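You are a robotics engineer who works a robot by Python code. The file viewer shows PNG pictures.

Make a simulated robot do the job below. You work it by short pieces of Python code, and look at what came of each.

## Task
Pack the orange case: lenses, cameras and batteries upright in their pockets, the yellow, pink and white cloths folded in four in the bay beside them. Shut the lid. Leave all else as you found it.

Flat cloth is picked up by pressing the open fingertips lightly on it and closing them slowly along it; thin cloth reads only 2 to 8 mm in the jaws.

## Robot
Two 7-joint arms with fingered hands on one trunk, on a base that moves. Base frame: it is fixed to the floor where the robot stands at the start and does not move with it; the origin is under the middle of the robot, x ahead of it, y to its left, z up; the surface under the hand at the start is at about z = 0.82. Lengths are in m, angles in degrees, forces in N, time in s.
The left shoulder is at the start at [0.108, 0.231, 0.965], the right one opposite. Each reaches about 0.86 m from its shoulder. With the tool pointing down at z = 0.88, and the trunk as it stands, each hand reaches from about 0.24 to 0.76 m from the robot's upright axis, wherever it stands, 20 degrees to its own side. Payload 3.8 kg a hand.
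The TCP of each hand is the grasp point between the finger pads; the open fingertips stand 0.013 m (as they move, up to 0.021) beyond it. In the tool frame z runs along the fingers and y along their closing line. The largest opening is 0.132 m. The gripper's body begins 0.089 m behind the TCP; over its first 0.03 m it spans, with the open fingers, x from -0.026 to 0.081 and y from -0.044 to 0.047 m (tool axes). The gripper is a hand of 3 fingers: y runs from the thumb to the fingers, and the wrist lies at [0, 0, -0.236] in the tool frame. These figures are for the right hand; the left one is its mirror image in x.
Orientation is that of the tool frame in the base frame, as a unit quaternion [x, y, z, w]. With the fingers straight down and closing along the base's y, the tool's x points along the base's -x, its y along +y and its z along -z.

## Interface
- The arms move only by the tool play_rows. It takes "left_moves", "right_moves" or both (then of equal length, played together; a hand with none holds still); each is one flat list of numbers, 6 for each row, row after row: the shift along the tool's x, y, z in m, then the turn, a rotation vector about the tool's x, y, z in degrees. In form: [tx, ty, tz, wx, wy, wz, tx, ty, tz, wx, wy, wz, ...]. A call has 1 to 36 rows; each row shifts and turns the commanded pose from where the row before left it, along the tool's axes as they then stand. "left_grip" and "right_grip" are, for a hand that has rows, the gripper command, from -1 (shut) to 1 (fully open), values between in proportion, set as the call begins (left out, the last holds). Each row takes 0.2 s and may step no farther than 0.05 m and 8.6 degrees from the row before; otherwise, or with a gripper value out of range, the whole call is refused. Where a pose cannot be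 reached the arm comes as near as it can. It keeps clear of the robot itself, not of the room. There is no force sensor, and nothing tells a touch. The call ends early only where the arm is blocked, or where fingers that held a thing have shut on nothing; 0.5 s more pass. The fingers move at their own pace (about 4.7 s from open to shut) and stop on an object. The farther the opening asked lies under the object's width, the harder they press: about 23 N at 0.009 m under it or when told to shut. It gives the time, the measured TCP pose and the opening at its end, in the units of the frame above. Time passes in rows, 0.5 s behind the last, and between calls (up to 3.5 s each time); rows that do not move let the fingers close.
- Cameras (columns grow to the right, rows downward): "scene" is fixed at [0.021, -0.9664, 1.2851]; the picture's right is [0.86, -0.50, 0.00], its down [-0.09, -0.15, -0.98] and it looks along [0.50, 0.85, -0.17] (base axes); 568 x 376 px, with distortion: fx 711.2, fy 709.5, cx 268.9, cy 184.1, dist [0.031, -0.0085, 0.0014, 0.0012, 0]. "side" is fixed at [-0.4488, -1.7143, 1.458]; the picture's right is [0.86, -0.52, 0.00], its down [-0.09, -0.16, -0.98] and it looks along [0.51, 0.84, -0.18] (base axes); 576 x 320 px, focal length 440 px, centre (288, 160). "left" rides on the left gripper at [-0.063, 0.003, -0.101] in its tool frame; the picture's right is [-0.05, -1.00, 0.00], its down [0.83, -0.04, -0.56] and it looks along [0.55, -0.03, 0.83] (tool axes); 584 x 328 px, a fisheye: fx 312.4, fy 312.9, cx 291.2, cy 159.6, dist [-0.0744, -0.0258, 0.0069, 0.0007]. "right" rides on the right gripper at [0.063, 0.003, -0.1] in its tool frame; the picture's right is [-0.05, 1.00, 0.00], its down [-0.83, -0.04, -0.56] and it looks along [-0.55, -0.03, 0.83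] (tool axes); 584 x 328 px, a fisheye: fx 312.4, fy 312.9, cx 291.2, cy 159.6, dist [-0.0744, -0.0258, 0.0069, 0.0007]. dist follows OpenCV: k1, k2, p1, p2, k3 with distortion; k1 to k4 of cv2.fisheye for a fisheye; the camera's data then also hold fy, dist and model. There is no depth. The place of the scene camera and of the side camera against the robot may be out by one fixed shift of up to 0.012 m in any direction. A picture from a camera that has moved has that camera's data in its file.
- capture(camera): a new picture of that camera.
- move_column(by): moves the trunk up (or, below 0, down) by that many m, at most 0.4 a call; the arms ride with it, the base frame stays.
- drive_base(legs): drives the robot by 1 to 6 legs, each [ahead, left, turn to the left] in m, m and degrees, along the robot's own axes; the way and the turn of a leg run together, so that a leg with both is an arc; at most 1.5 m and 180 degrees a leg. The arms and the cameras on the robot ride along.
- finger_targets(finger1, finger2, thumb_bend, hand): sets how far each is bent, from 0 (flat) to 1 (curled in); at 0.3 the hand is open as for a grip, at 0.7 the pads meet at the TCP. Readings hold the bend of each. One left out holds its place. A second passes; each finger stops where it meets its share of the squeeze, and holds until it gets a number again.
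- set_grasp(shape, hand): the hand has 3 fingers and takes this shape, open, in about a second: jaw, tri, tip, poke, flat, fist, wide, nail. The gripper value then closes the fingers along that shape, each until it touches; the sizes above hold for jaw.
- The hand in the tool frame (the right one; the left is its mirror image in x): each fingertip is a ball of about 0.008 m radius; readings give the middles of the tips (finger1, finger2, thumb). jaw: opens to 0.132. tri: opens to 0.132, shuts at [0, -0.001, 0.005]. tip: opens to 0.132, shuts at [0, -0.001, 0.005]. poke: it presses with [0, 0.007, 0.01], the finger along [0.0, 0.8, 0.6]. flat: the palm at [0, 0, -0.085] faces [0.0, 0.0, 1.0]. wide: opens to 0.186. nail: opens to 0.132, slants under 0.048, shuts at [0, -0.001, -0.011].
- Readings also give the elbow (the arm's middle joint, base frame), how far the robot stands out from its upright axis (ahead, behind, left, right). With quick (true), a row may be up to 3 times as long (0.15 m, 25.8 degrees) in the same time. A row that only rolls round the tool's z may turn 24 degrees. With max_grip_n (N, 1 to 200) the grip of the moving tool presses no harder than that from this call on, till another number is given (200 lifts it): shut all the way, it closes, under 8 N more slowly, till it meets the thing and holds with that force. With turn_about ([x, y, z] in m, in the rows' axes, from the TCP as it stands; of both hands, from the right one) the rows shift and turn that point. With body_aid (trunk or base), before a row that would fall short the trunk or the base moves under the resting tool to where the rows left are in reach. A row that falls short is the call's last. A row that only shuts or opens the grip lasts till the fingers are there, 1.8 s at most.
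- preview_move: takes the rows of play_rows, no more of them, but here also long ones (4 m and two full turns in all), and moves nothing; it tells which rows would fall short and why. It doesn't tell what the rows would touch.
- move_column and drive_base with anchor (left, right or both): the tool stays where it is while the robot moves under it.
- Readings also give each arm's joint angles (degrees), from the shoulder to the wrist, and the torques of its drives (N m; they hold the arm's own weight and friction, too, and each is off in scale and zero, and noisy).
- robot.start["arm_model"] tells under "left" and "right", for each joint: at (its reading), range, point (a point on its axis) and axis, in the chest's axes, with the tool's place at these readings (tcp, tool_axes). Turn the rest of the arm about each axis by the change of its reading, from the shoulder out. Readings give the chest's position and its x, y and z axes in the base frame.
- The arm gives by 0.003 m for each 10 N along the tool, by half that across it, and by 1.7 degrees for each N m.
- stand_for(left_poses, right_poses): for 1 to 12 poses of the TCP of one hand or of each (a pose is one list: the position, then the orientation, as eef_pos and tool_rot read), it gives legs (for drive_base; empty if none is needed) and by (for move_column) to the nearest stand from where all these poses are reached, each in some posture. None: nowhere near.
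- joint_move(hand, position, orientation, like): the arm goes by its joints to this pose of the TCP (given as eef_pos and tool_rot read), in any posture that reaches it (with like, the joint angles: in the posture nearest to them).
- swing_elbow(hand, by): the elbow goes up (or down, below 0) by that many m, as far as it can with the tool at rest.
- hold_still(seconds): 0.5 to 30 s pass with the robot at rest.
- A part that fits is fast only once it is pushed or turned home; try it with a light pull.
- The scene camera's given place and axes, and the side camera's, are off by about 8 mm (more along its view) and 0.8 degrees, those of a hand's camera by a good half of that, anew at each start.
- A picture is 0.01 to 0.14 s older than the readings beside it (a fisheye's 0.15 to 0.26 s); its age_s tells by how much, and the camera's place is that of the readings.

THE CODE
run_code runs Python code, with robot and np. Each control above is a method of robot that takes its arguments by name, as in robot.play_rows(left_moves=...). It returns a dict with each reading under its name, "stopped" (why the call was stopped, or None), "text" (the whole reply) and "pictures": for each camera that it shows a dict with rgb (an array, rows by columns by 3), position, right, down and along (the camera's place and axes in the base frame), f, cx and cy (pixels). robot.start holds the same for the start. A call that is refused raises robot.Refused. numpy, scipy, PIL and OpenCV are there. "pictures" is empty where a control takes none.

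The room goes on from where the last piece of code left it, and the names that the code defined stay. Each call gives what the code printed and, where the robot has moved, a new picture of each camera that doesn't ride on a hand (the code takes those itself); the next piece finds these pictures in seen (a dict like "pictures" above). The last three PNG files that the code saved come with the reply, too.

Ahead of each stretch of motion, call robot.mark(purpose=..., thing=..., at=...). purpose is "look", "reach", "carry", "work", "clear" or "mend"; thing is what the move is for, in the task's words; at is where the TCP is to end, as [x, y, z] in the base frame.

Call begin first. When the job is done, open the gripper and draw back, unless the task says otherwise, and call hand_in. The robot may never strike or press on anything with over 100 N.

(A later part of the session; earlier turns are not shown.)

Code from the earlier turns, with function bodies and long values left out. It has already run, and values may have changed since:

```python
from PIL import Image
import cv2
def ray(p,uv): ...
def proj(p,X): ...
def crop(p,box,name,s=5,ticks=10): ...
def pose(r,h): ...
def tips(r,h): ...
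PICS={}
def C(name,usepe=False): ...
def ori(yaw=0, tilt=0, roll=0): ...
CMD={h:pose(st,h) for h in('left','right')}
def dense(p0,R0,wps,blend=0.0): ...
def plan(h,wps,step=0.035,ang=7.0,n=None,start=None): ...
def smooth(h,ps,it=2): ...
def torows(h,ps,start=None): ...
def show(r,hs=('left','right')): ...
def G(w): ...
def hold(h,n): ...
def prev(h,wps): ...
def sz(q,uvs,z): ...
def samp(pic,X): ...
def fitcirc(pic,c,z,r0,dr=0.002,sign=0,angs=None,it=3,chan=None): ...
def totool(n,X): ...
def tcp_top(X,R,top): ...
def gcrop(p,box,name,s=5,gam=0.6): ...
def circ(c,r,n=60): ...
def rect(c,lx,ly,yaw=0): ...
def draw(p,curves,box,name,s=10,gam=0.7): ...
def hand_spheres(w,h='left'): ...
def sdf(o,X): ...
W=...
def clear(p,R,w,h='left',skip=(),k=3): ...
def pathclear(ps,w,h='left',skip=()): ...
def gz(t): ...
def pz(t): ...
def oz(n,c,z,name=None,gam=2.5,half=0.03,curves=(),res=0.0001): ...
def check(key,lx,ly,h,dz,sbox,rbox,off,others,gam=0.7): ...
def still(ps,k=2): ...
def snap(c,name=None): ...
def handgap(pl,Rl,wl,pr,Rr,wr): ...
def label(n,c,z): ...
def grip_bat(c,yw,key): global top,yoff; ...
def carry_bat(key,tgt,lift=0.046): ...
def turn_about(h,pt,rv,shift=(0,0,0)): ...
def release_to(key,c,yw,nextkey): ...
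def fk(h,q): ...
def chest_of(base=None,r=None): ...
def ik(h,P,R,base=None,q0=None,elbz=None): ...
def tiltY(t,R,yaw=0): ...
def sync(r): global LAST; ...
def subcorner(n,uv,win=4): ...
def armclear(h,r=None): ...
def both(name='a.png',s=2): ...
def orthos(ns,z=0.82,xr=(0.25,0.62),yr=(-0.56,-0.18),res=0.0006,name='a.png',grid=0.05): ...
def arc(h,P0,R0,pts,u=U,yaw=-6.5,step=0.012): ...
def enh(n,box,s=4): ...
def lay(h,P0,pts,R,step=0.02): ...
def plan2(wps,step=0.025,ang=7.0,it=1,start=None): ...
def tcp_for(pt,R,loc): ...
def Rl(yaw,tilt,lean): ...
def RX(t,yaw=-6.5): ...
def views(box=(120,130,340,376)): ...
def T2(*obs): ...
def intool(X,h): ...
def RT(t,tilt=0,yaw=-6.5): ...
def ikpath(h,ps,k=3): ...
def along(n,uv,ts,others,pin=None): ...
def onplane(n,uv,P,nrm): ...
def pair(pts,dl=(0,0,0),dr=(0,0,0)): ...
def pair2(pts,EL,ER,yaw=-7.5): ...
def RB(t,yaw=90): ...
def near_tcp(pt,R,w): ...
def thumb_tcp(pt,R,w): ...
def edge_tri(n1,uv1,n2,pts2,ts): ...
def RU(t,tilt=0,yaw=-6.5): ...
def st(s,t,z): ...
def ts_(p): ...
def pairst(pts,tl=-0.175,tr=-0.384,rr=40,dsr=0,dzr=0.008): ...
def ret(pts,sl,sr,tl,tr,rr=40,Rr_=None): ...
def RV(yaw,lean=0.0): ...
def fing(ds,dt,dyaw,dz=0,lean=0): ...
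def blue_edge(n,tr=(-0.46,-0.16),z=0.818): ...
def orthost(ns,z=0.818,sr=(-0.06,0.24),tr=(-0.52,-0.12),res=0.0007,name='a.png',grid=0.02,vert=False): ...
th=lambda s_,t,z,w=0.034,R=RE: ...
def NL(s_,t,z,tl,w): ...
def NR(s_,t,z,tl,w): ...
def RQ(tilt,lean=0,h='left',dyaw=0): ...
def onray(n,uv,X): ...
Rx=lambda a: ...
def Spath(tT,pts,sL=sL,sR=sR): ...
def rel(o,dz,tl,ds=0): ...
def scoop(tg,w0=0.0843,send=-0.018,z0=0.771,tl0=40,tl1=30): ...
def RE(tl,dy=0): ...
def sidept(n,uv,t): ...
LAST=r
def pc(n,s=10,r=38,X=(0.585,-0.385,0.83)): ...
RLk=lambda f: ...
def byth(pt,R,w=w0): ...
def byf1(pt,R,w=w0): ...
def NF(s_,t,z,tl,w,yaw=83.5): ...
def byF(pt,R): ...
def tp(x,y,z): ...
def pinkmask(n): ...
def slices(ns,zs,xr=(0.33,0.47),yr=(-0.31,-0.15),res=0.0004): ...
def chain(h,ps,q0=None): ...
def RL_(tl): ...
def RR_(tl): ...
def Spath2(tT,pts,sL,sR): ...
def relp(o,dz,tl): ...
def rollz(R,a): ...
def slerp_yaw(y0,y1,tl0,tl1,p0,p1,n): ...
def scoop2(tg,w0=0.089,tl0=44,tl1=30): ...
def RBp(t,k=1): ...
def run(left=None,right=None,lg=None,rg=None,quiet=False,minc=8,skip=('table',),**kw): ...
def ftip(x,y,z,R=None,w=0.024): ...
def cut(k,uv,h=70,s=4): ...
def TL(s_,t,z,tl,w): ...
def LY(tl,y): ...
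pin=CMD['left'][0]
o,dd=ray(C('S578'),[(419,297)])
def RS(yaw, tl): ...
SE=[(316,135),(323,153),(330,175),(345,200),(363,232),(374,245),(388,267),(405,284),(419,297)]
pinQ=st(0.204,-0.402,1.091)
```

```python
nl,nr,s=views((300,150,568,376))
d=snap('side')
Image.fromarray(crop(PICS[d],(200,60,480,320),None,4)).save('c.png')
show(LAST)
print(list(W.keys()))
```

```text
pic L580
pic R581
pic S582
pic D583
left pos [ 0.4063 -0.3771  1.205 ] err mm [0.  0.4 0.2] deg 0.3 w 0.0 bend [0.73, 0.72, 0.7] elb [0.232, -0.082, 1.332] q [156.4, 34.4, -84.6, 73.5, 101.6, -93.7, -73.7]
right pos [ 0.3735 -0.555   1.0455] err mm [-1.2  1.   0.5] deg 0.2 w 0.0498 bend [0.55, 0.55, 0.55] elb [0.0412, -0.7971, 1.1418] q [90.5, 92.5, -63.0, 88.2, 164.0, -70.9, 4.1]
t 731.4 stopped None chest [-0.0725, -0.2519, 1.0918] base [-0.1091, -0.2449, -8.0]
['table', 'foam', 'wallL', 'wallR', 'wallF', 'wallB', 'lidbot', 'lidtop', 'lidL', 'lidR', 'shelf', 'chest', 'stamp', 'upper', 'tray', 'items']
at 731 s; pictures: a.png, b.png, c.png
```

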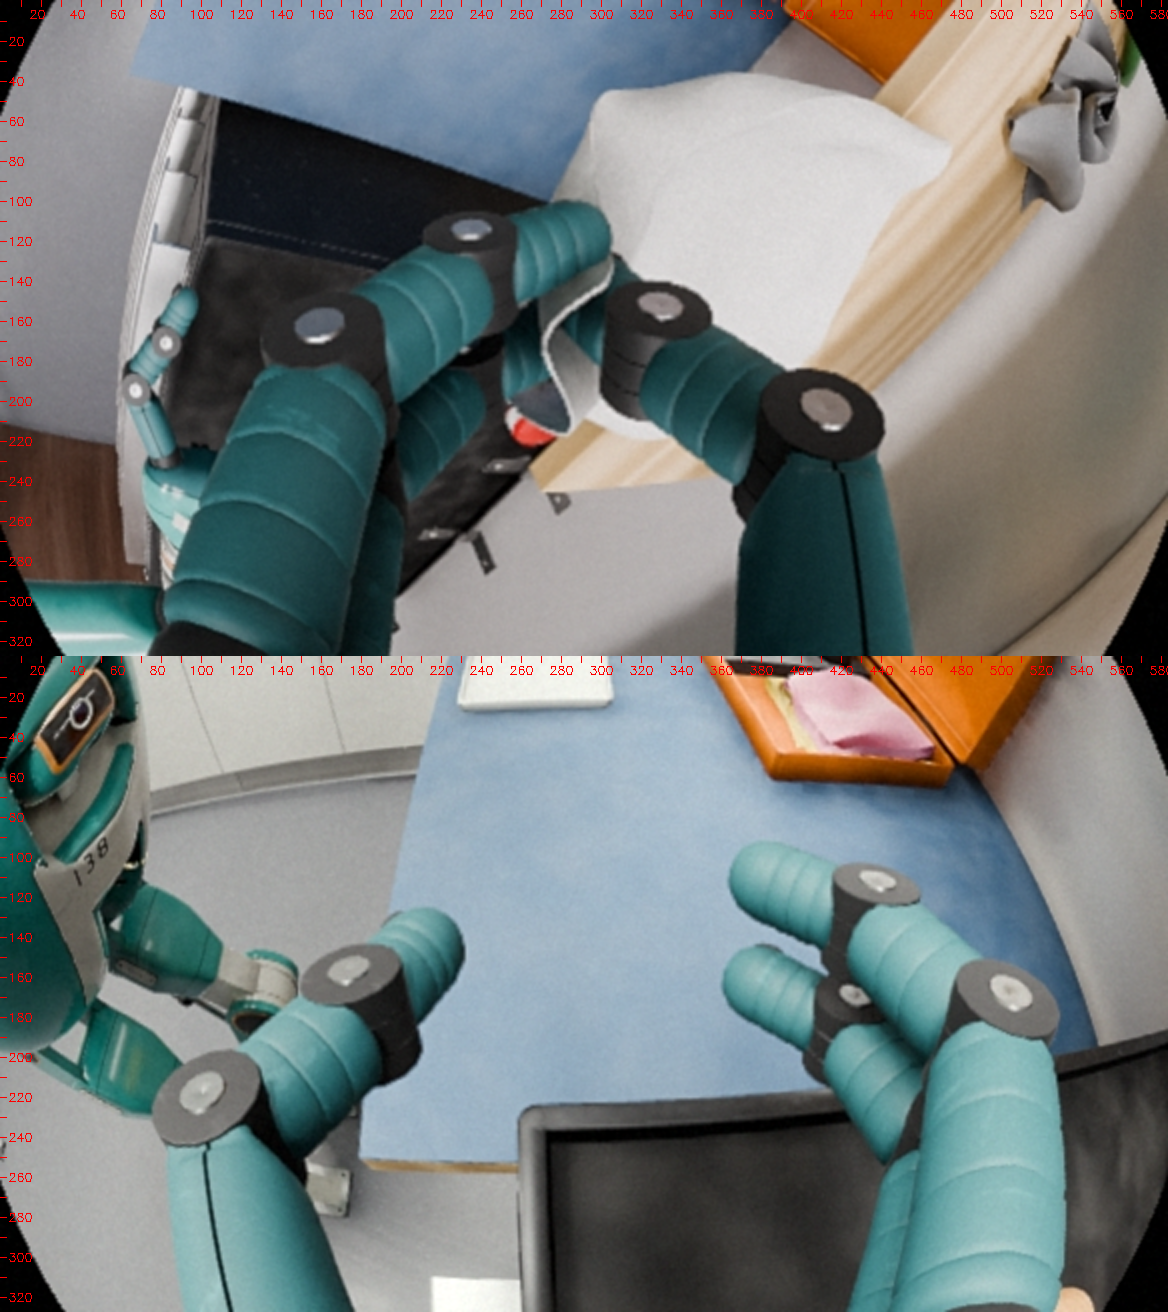

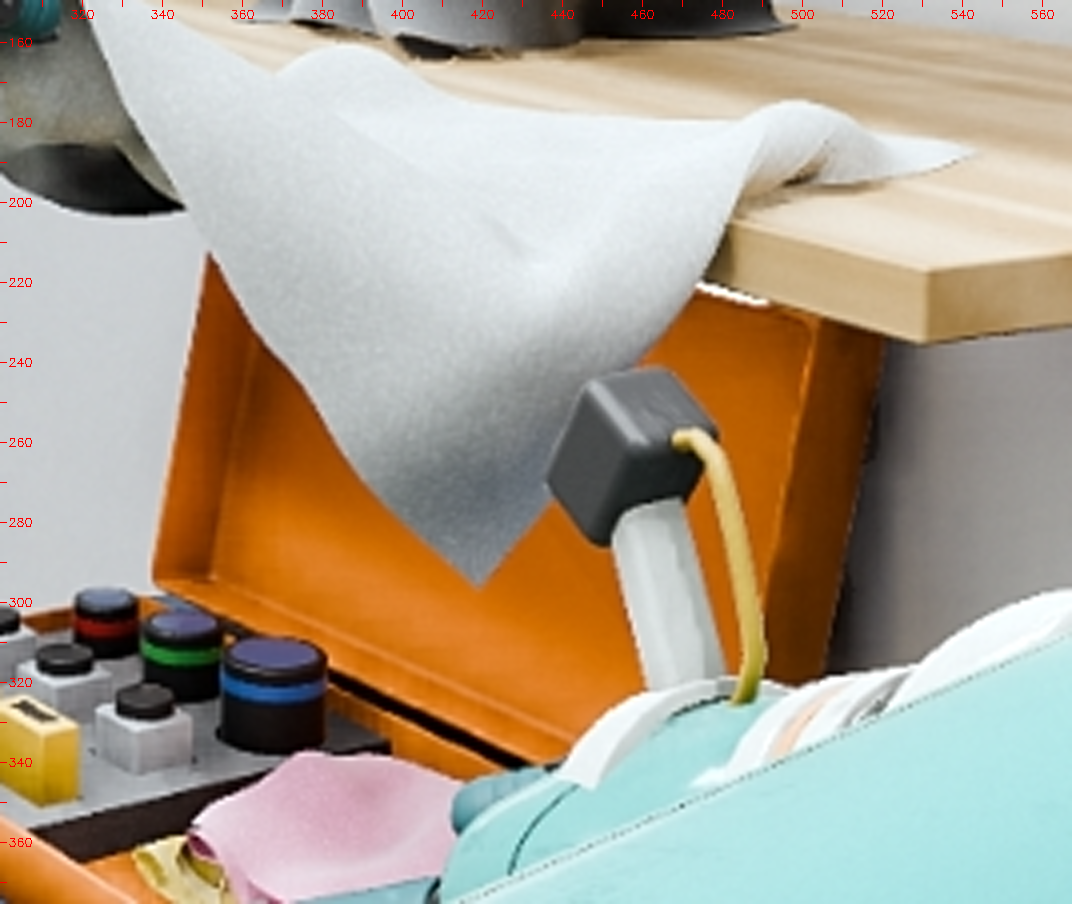

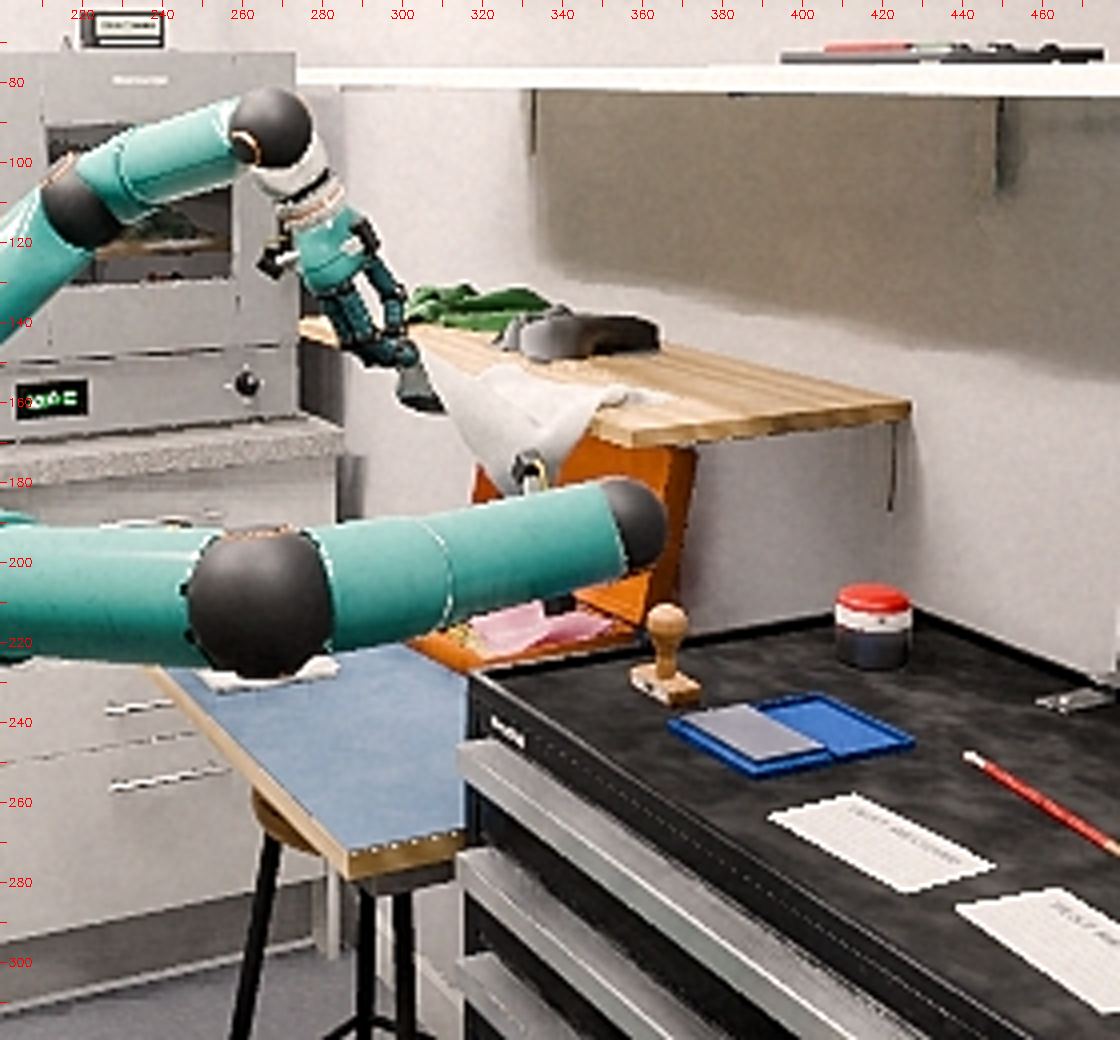

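```python
def prev(left=None,right=None):
    a={}
    if left is not None: a['left_moves']=torows('left',left)
    if right is not None: a['right_moves']=torows('right',right)
    return robot.preview_move(**a)['text']
def armc(h,q):
    cp,CA=chest_of(); _,_,pt,_=fk(h,q); P=pt@CA.T+cp
    X=np.concatenate([np.linspace(P[1],P[3],10),np.linspace(P[3],P[5],10)])
    d={n:float((sdf(W[n],X)-np.r_[np.full(11,0.052),np.full(9,0.042)]).min()) for n in ('chest','shelf','stamp','upper','table')}
    return {n:round(v,3) for n,v in d.items() if v<0.1}
for z in (1.091,1.12):
  for yaw in (10,25,35):
    for tl in (98,110,120,130):
        Rg=RS(yaw,tl); pin=st(0.20,-0.402,z); pg=pin-Rg.apply([0,0,.005]); pre=pg-Rg.apply([.004,0,.045])
        ps=plan('right',[(st(0.135,-0.46,1.062),RS((yaw+88)/2,(tl+66)/2),.02),(pre,Rg,.02),(pg,Rg,.02)],ang=7.5)
        q=None
        for p,R in ps: q,e,el=ik('right',p,R,q0=q)
        print(z,yaw,tl,q.astype(int).tolist(),e,el,pathclear(ps,0.05,'right')[:2],armc('right',q),prev(right=ps)[:110].replace('\n',' '))
```

```text
1.091 10 98 [112, 74, -93, 133, 164, 75, 21] 0.2 [ 0.142 -0.74   1.151] [('stamp', 48.7), ('shelf', 54.8)] {} every row is in reach right fingertips at the last pose, as now bent (base frame): [[0.48, -0.491, 1.104], [0.
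1.091 10 110 [59, 51, -35, 127, 144, 56, -11] 0.0 [ 0.102 -0.714  0.917] [('chest', 47.4), ('stamp', 48.4)] {} every row is in reach right fingertips at the last pose, as now bent (base frame): [[0.478, -0.492, 1.104], [0
1.091 10 120 [49, 35, -24, 120, 125, 38, -10] 0.0 [ 0.074 -0.655  0.842] [('chest', 33.4), ('stamp', 47.7)] {'chest': 0.088, 'table': 0.092} every row is in reach right fingertips at the last pose, as now bent (base frame): [[0.476, -0.491, 1.103], [0
1.091 10 130 [42, -3, 3, 112, 122, -5, -35] 0.0 [ 0.041 -0.466  0.781] [('chest', 20.1), ('stamp', 47.5)] {'chest': 0.074, 'table': 0.053} every row is in reach right fingertips at the last pose, as now bent (base frame): [[0.474, -0.492, 1.101], [0
1.091 25 98 [72, 76, -47, 129, 164, 42, 5] 0.0 [ 0.083 -0.78   1.049] [('shelf', 47.7), ('stamp', 48.9)] {} every row is in reach right fingertips at the last pose, as now bent (base frame): [[0.489, -0.49, 1.104], [0.
1.091 25 110 [52, 55, -25, 124, 149, 31, -6] 0.0 [ 0.069 -0.737  0.919] [('chest', 35.5), ('stamp', 47.9)] {'chest': 0.073} every row is in reach right fingertips at the last pose, as now bent (base frame): [[0.487, -0.491, 1.104], [0
1.091 25 120 [44, 34, -12, 117, 138, 13, -13] 0.0 [ 0.053 -0.656  0.83 ] [('chest', 18.9), ('stamp', 47.7)] {'chest': 0.045, 'table': 0.097} every row is in reach right fingertips at the last pose, as now bent (base frame): [[0.485, -0.492, 1.103], [0
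1.091 25 130 [43, 13, 0, 110, 141, -9, -31] 0.0 [ 0.049 -0.554  0.788] [('chest', 5.1), ('stamp', 47.4)] {'chest': 0.031, 'table': 0.053} every row is in reach right fingertips at the last pose, as now bent (base frame): [[0.483, -0.492, 1.101], [0
1.091 35 98 [64, 76, -37, 123, 164, 23, 6] 0.0 [ 0.063 -0.787  1.035] [('shelf', 43.6), ('stamp', 48.6)] {'chest': 0.087} every row is in reach right fingertips at the last pose, as now bent (base frame): [[0.494, -0.488, 1.104], [0
1.091 35 110 [50, 56, -20, 119, 153, 14, -3] 0.0 [ 0.057 -0.743  0.918] [('chest', 25.9), ('shelf', 45.6)] {'chest': 0.052} every row is in reach right fingertips at the last pose, as now bent (base frame): [[0.492, -0.489, 1.104], [0
1.091 35 120 [45, 37, -9, 113, 148, 0, -14] 0.0 [ 0.052 -0.67   0.84 ] [('chest', 8.6), ('stamp', 47.2)] {'chest': 0.024} every row is in reach right fingertips at the last pose, as now bent (base frame): [[0.49, -0.49, 1.103], [0.5
1.091 35 130 [44, 21, -2, 106, 151, -15, -28] 0.0 [ 0.056 -0.596  0.802] [('chest', -10.0), ('stamp', 46.9)] {'chest': 0.007, 'table': 0.061} every row is in reach right fingertips at the last pose, as now bent (base frame): [[0.489, -0.491, 1.101], [0
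1.12 10 98 [128, 74, -110, 133, 164, 75, 31] 7.8 [ 0.136 -0.727  1.206] [('shelf', 46.0), ('stamp', 48.7)] {} every row is in reach right fingertips at the last pose, as now bent (base frame): [[0.48, -0.491, 1.133], [0.
1.12 10 110 [64, 54, -36, 128, 150, 59, -12] 0.0 [ 0.117 -0.722  0.945] [('shelf', 46.9), ('stamp', 48.4)] {} every row is in reach right fingertips at the last pose, as now bent (base frame): [[0.478, -0.492, 1.133], [0
1.12 10 120 [54, 40, -26, 122, 131, 43, -12] 0.0 [ 0.094 -0.673  0.868] [('chest', 40.1), ('shelf', 44.9)] {'chest': 0.09} every row is in reach right fingertips at the last pose, as now bent (base frame): [[0.476, -0.491, 1.132], [0
1.12 10 130 [47, 20, -13, 114, 103, 21, -1] 0.0 [ 0.071 -0.585  0.806] [('chest', 26.3), ('shelf', 42.8)] {'chest': 0.073, 'table': 0.068} every row is in reach right fingertips at the last pose, as now bent (base frame): [[0.474, -0.492, 1.131], [0
1.12 25 98 [90, 83, -63, 130, 164, 45, 16] 0.0 [ 0.086 -0.781  1.112] [('shelf', 37.7), ('stamp', 48.9)] {} every row is in reach right fingertips at the last pose, as now bent (base frame): [[0.489, -0.49, 1.133], [0.
1.12 25 110 [57, 60, -27, 125, 154, 35, -5] 0.0 [ 0.081 -0.749  0.949] [('shelf', 39.9), ('stamp', 47.9)] {'chest': 0.085} every row is in reach right fingertips at the last pose, as now bent (base frame): [[0.487, -0.491, 1.133], [0
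1.12 25 120 [49, 40, -16, 119, 140, 20, -10] 0.0 [ 0.07  -0.683  0.86 ] [('chest', 31.4), ('shelf', 38.2)] {'chest': 0.054} every row is in reach right fingertips at the last pose, as now bent (base frame): [[0.485, -0.492, 1.131], [0
1.12 25 130 [45, 17, -2, 112, 139, -2, -25] 0.0 [ 0.063 -0.575  0.799] [('chest', 17.7), ('shelf', 36.3)] {'chest': 0.031, 'table': 0.068} every row is in reach right fingertips at the last pose, as now bent (base frame): [[0.483, -0.492, 1.13], [0.
1.12 35 98 [74, 82, -44, 124, 164, 24, 13] 0.0 [ 0.066 -0.791  1.076] [('shelf', 32.6), ('stamp', 48.6)] {} every row is in reach right fingertips at the last pose, as now bent (base frame): [[0.494, -0.488, 1.133], [0
1.12 35 110 [54, 60, -22, 120, 156, 17, -1] 0.0 [ 0.067 -0.755  0.947] [('shelf', 34.6), ('chest', 44.2)] {'chest': 0.066} every row is in reach right fingertips at the last pose, as now bent (base frame): [[0.492, -0.489, 1.133], [0
1.12 35 120 [48, 41, -11, 115, 150, 5, -12] 0.0 [ 0.066 -0.689  0.863] [('chest', 26.7), ('shelf', 34.6)] {'chest': 0.034} every row is in reach right fingertips at the last pose, as now bent (base frame): [[0.49, -0.49, 1.132], [0.5
1.12 35 130 [46, 24, -3, 108, 149, -10, -24] 0.0 [ 0.068 -0.61   0.814] [('chest', 1.4), ('shelf', 32.7)] {'chest': 0.006, 'table': 0.077} every row is in reach right fingertips at the last pose, as now bent (base frame): [[0.489, -0.491, 1.13], [0.
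at 731 s; pictures: scene, side
```

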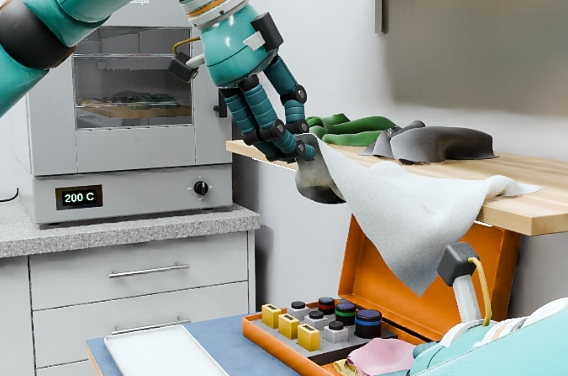

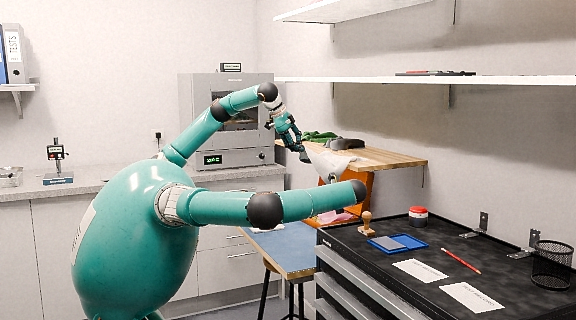

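```python
yaw,tl=22,112
Rg=RS(yaw,tl); pinQ=st(0.204,-0.402,1.091); pg=pinQ-Rg.apply([0,0,.005]); pre=pg-Rg.apply([.004,0,.05])
ps=smooth('right',plan('right',[(st(0.128,-0.465,1.056),RS((yaw+88)/2,(tl+66)/2),.02),(pre,Rg,.02)],ang=7.5))
print(len(ps),pathclear(ps,0.05,'right'),prev(right=ps)[:60])
print(min(handgap(CMD['left'][0],CMD['left'][1],0,p,R,0.05) for p,R in ps))
for p,R in ps[::2]: print(ts_(p))
robot.mark(purpose='reach',thing='white cloth second corner',at=[float(v) for v in pg])
r=run(right=still(ps,2))
print(armclear('right'))
nl,nr,s=views((300,150,568,376))
```

```text
12 [('chest', 32.5), ('stamp', 47.9), ('shelf', 95.4), ('table', 130.5)] every row is in reach
right fingertips at the last pose, as 
0.12687698151648674
[ 0.1088 -0.5025  1.0468]
[ 0.1165 -0.4875  1.0505]
[ 0.1242 -0.4725  1.0542]
[ 0.1331 -0.4576  1.0578]
[ 0.1431 -0.4428  1.0613]
[ 0.1531 -0.428   1.0649]
right pos [ 0.4357 -0.4726  1.0677] err mm [-1.9  0.5  1. ] deg 0.4 w 0.0498 bend [0.55, 0.55, 0.55] elb [0.036, -0.755, 0.9221] q [45.8, 59.5, -29.1, 130.0, 134.3, 38.6, 5.8]
t 734.4 stopped None chest [-0.0728, -0.2521, 1.0921] base [-0.1091, -0.2449, -8.0]
{}
pic L584
pic R585
pic S586
at 734 s; pictures: scene, side, a.png, b.png
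```

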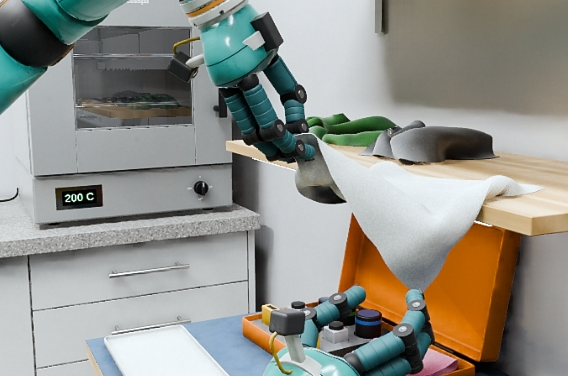

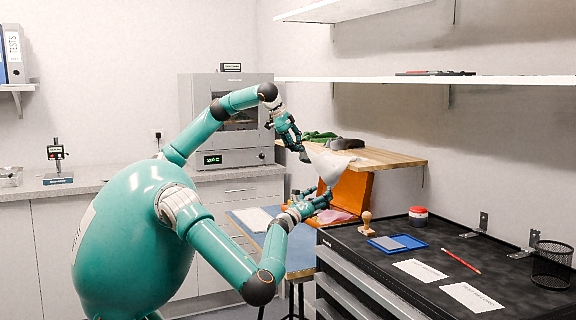

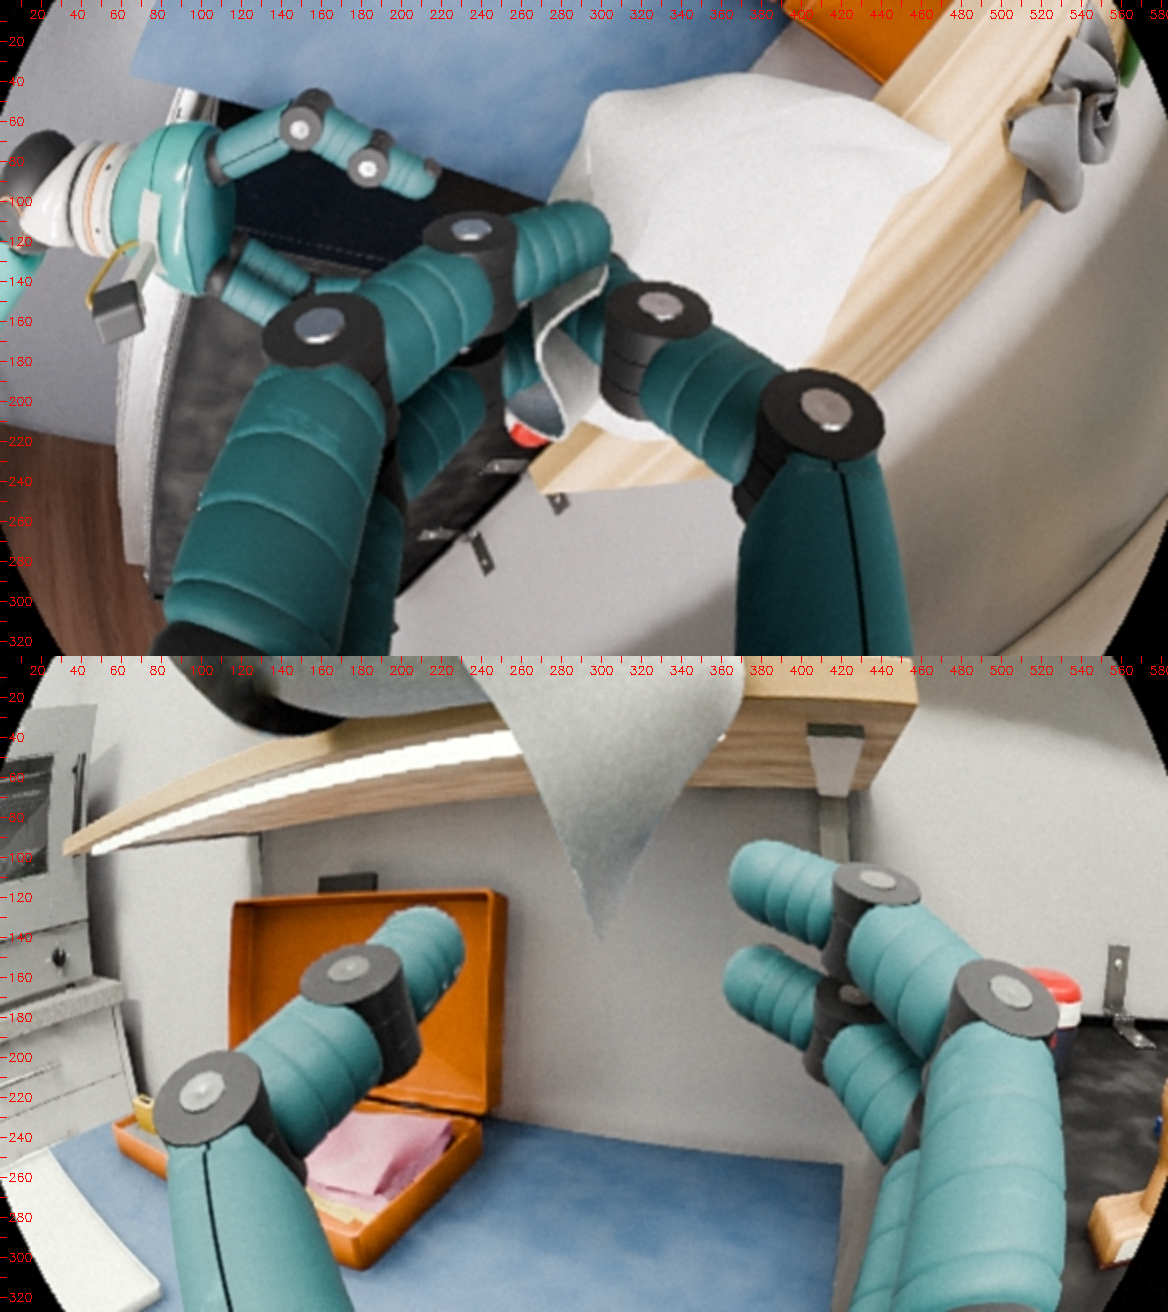

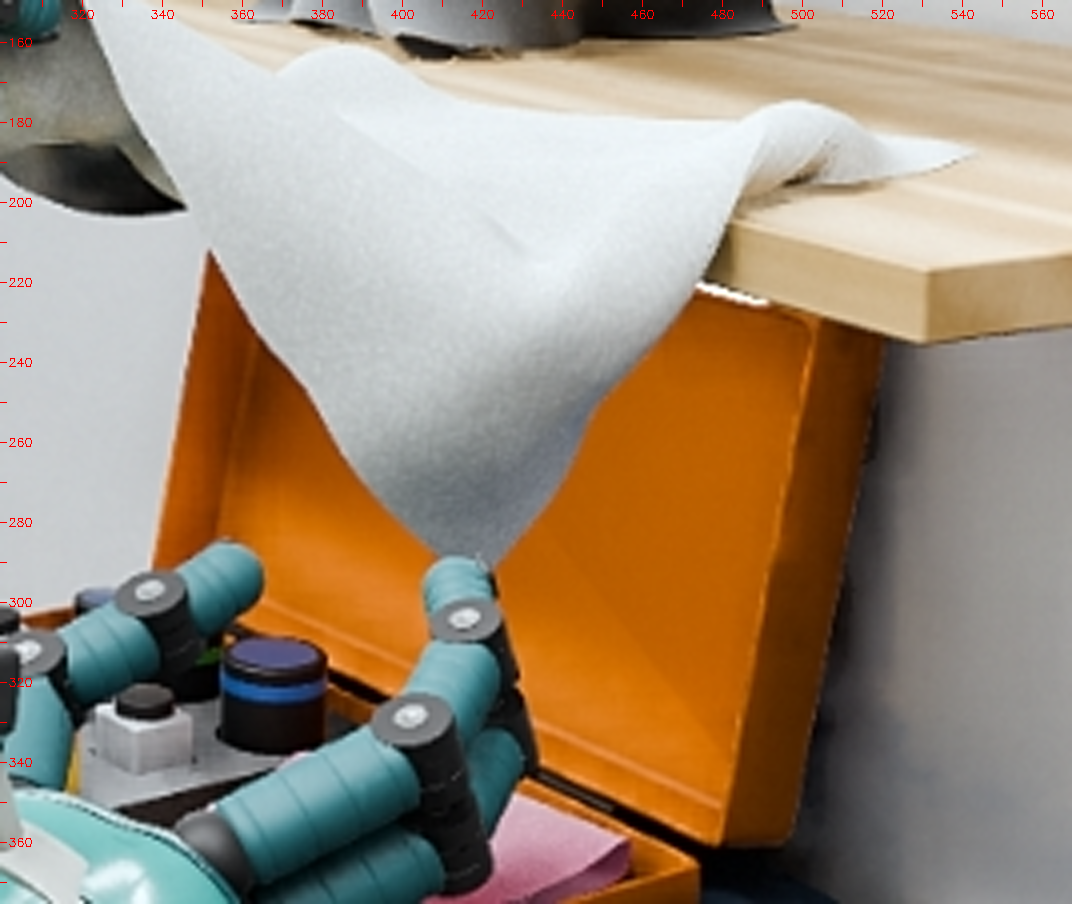

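```python
Image.fromarray(crop(PICS['R585'],(220,0,400,160),None,6)).save('a.png')
Q=T2(('R585',(299,142)),('S582',(419,297)))
print(ts_(Q),intool(Q,'right'))
print(proj(C('S586'),tips(LAST,'right')))
```

```text
[ 0.4929 -0.4577  1.0603] [0.0007, 0.0007]
[ 0.2114 -0.3989  1.0603] [-0.0291  0.0006  0.052 ]
[[415.253  296.9944]
 [420.4548 319.1402]
 [356.0743 293.3864]]
at 734 s; pictures: a.png
```

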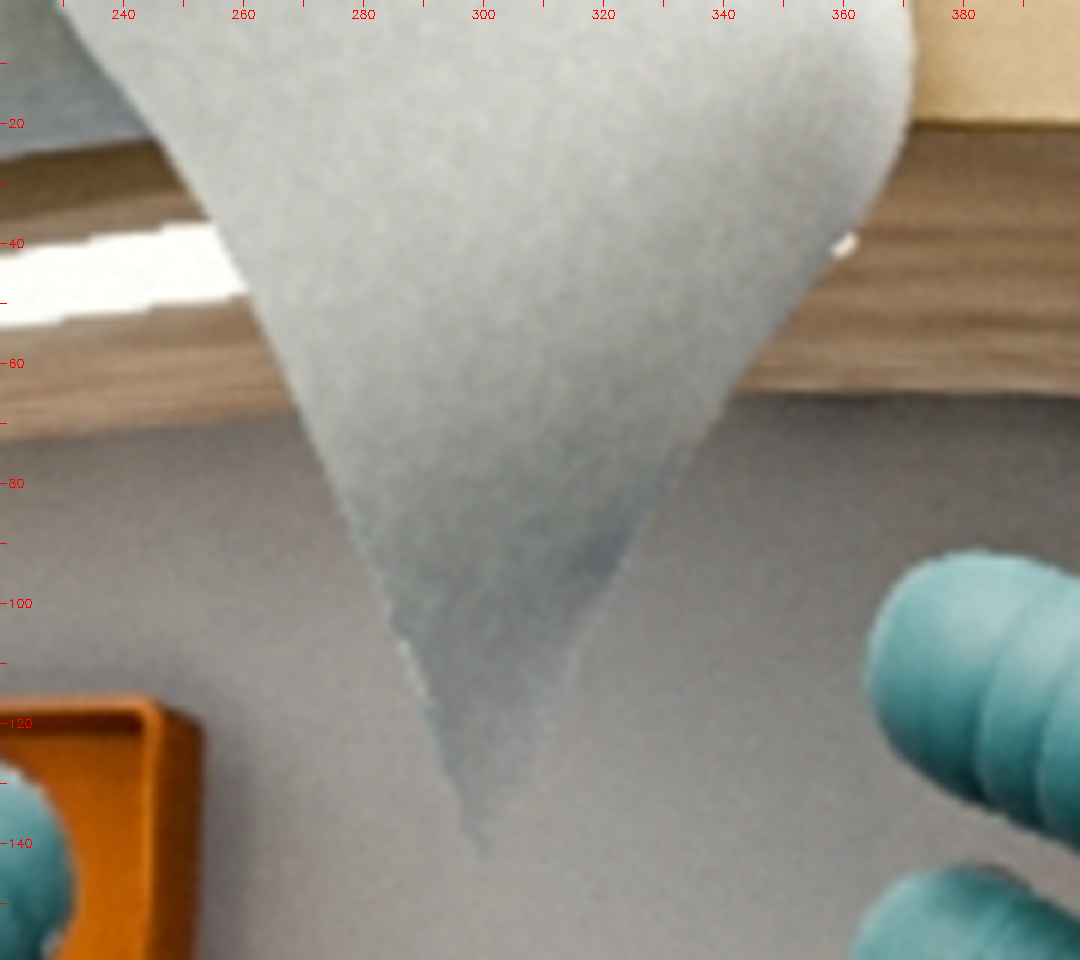

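```python
eP=[(419,297),(405,285),(390,269),(376,246),(364,232),(350,210),(335,185)]
eB=[(419,297),(428,287),(439,272),(448,251),(462,236),(474,219),(482,202)]
ts=np.arange(0.08,0.30,0.001)
EP=[edge_tri('R585',uv,'S586',eP,ts) for uv in [(291,120),(284,100),(276,80),(267,60),(257,40),(245,20)]]
EB=[edge_tri('R585',uv,'S586',eB,ts) for uv in [(310,120),(320,100),(331,80),(345,60),(361,40),(370,20)]]
print('Q',intool(Q,'right'))
for X in EP: print('P',ts_(X),intool(X,'right'))
for X in EB: print('B',ts_(X),intool(X,'right'))
```

```text
(291, 120) [ 0.4741 -0.459   1.0749] px 0.0 [406. 285.]
(284, 100) [ 0.4633 -0.4594  1.0851] px 0.2 [397. 277.]
(276, 80) [ 0.4546 -0.4591  1.094 ] px 0.0 [390. 269.]
(267, 60) [ 0.4499 -0.4572  1.1026] px 0.3 [385. 261.]
(257, 40) [ 0.4455 -0.4548  1.111 ] px 0.3 [380. 252.]
(245, 20) [ 0.4401 -0.4521  1.1192] px 0.2 [374. 244.]
(310, 120) [ 0.5037 -0.4616  1.0721] px 0.1 [430. 284.]
(320, 100) [ 0.5086 -0.467   1.0835] px 0.0 [438. 273.]
(331, 80) [ 0.5067 -0.4743  1.0951] px 0.0 [442. 264.]
(345, 60) [ 0.5011 -0.4837  1.106 ] px 0.2 [446. 256.]
(361, 40) [ 0.4984 -0.4936  1.1169] px 0.1 [452. 247.]
(370, 20) [ 0.508  -0.4993  1.1309] px 0.2 [464. 233.]
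Q [-0.0291  0.0006  0.052 ]
P [ 0.1928 -0.4024  1.0749] [-0.0086 -0.0029  0.0404]
P [ 0.1821 -0.404   1.0851] [ 0.0048 -0.0053  0.0344]
P [ 0.1734 -0.4047  1.094 ] [ 0.0162 -0.0079  0.0301]
P [ 0.1686 -0.4033  1.1026] [ 0.0257 -0.011   0.0297]
P [ 0.1639 -0.4015  1.111 ] [ 0.0349 -0.0144  0.0294]
P [ 0.1583 -0.3994  1.1192] [ 0.0442 -0.0184  0.0284]
B [ 0.2225 -0.4016  1.0721] [-0.0217  0.0073  0.0651]
B [ 0.2279 -0.4064  1.0835] [-0.0124  0.0138  0.0724]
B [ 0.227  -0.4139  1.0951] [-0.0003  0.0205  0.0733]
B [ 0.2225 -0.4238  1.106 ] [0.0127 0.0281 0.0701]
B [ 0.2209 -0.434   1.1169] [0.0248 0.037  0.0694]
B [ 0.2311 -0.4386  1.1309] [0.0348 0.0451 0.0818]
at 734 s; pictures: none, as the robot has not moved
```

```python
p0,R0=pose(LAST,'right')
pin=p0+R0.apply([-0.004,0.005,0.053]); print(ts_(pin))
Rg2=RS(13,113); pg=pin-Rg2.apply([0,0,.005])
ps=plan('right',[(pg,Rg2,.014)])
print(len(ps),pathclear(ps,0.05,'right'),prev(right=ps)[:60])
# flap points against hand spheres along the way
FL=np.array([Q]+EP+EB+[(a+b)/2 for a,b in zip(EP,EB)])
for p,R in ps:
    Sp=hand_spheres(0.05,'right'); X=p+R.apply(Sp[:,:3])
    print(round(float((np.linalg.norm(X[:,None]-FL[None],axis=2)-Sp[:,3][:,None]).min()),4))
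print(Rg2.inv().apply(FL-pg).round(3))
```

```text
[ 0.205 -0.406  1.084]
4 [('chest', 50.8), ('shelf', 56.1), ('stamp', 114.5), ('table', 129.4)] every row is in reach
right fingertips at the last pose, as 
0.0233
0.0183
0.0185
0.0159
[[-0.025 -0.006  0.003]
 [-0.004 -0.006 -0.009]
 [ 0.01  -0.007 -0.015]
 [ 0.021 -0.008 -0.019]
 [ 0.031 -0.011 -0.02 ]
 [ 0.04  -0.014 -0.02 ]
 [ 0.05  -0.017 -0.022]
 [-0.018 -0.     0.017]
 [-0.009  0.005  0.025]
 [ 0.003  0.013  0.027]
 [ 0.015  0.021  0.026]
 [ 0.027  0.031  0.026]
 [ 0.036  0.038  0.04 ]
 [-0.011 -0.003  0.004]
 [ 0.    -0.001  0.005]
 [ 0.012  0.002  0.004]
 [ 0.023  0.005  0.003]
 [ 0.033  0.009  0.003]
 [ 0.043  0.01   0.009]]
at 734 s; pictures: scene, side
```

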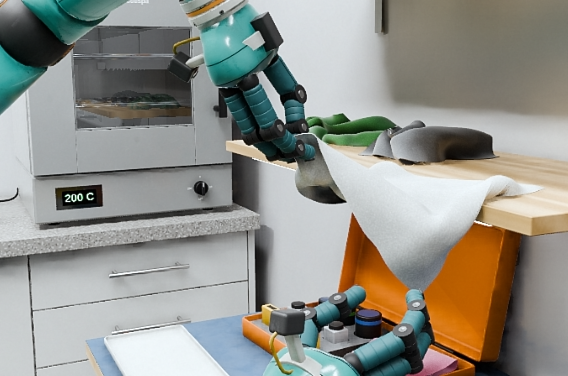

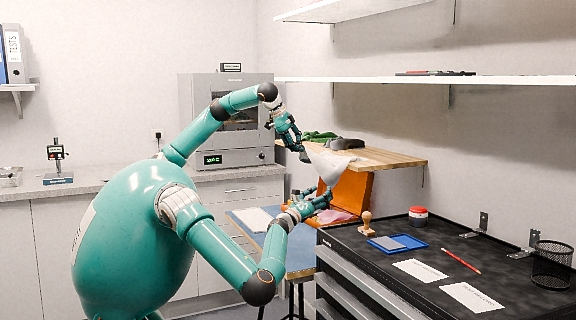

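```python
pg=pg+Rg2.apply([0,-0.001,0.002])
ps=plan('right',[(pg,Rg2,.014)])
robot.mark(purpose='reach',thing='white cloth second corner',at=[float(v) for v in pg])
r=run(right=still(ps,1))
nr=snap('right'); s=snap('scene')
Image.fromarray(crop(PICS[nr],(0,0,584,328),None,2)).save('a.png')
Image.fromarray(crop(PICS[s],(340,200,500,340),None,6)).save('b.png')
```

```text
right pos [ 0.4817 -0.4617  1.0839] err mm [-1.3  1.6  1.1] deg 0.2 w 0.0498 bend [0.55, 0.55, 0.55] elb [0.0921, -0.717, 0.9109] q [56.4, 51.1, -34.3, 123.4, 137.1, 48.3, -3.9]
t 735.5 stopped None chest [-0.0724, -0.2518, 1.0921] base [-0.1091, -0.2448, -8.0]
pic R587
pic S588
at 735 s; pictures: scene, side, a.png, b.png
```

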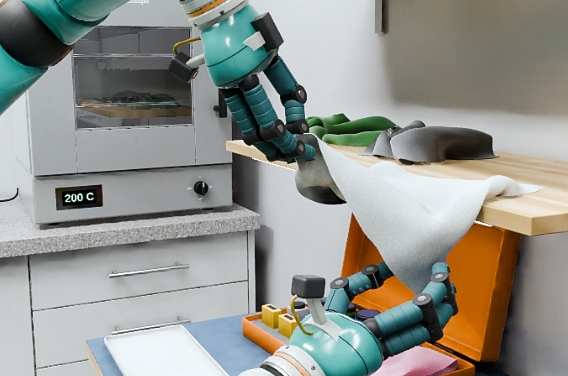

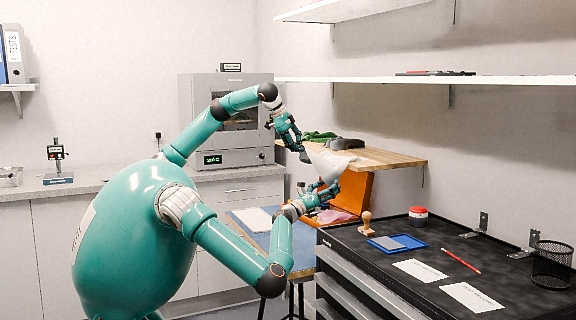

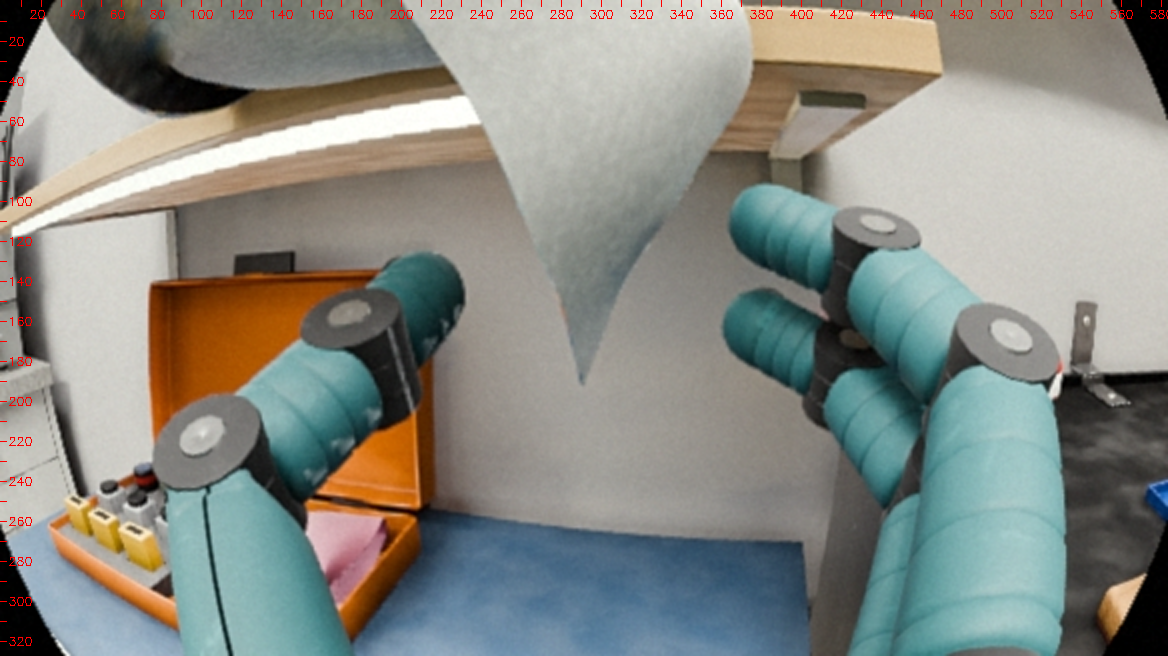

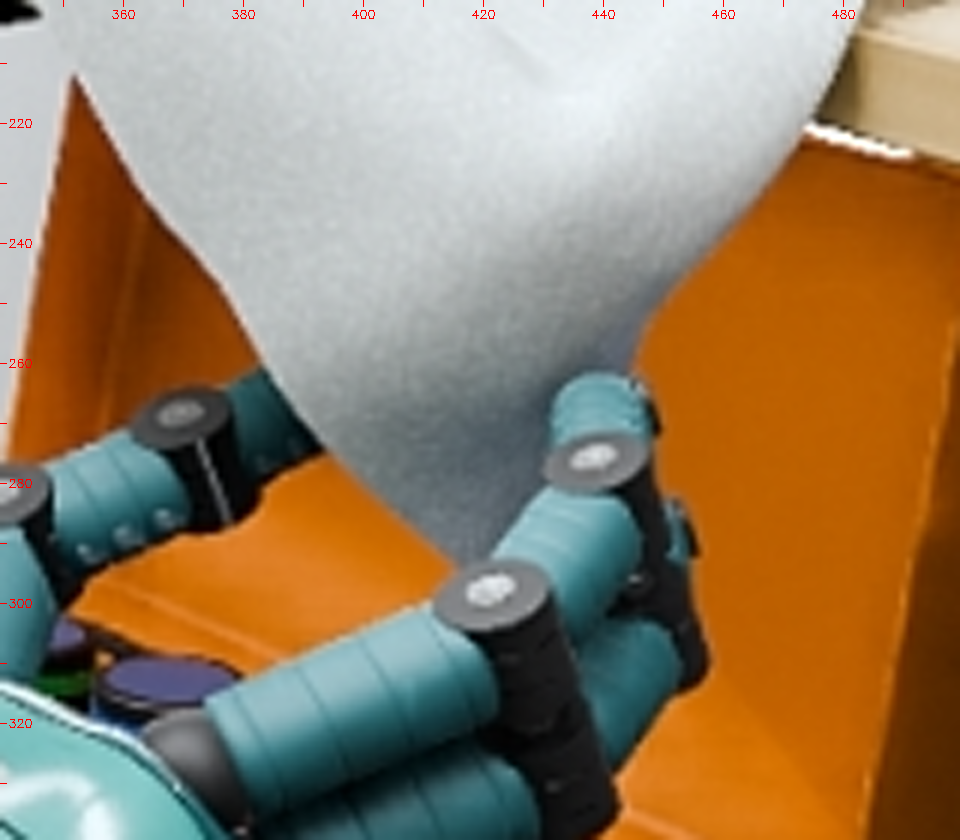

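```python
r=run(right=hold('right',9),rg=-1)
nr=snap('right'); s=snap('scene')
Image.fromarray(crop(PICS[nr],(0,0,584,328),None,2)).save('a.png')
Image.fromarray(crop(PICS[s],(340,200,500,340),None,6)).save('b.png')
```

```text
right pos [ 0.4814 -0.4623  1.084 ] err mm [-1.6  1.   1.2] deg 0.2 w 0.0 bend [0.7, 0.71, 0.7] elb [0.0919, -0.717, 0.9121] q [56.3, 51.2, -34.3, 123.5, 137.2, 48.3, -3.9]
t 739.6 stopped None chest [-0.0726, -0.252, 1.0921] base [-0.1091, -0.2449, -8.0]
pic R589
pic S590
at 740 s; pictures: scene, side, a.png, b.png
```

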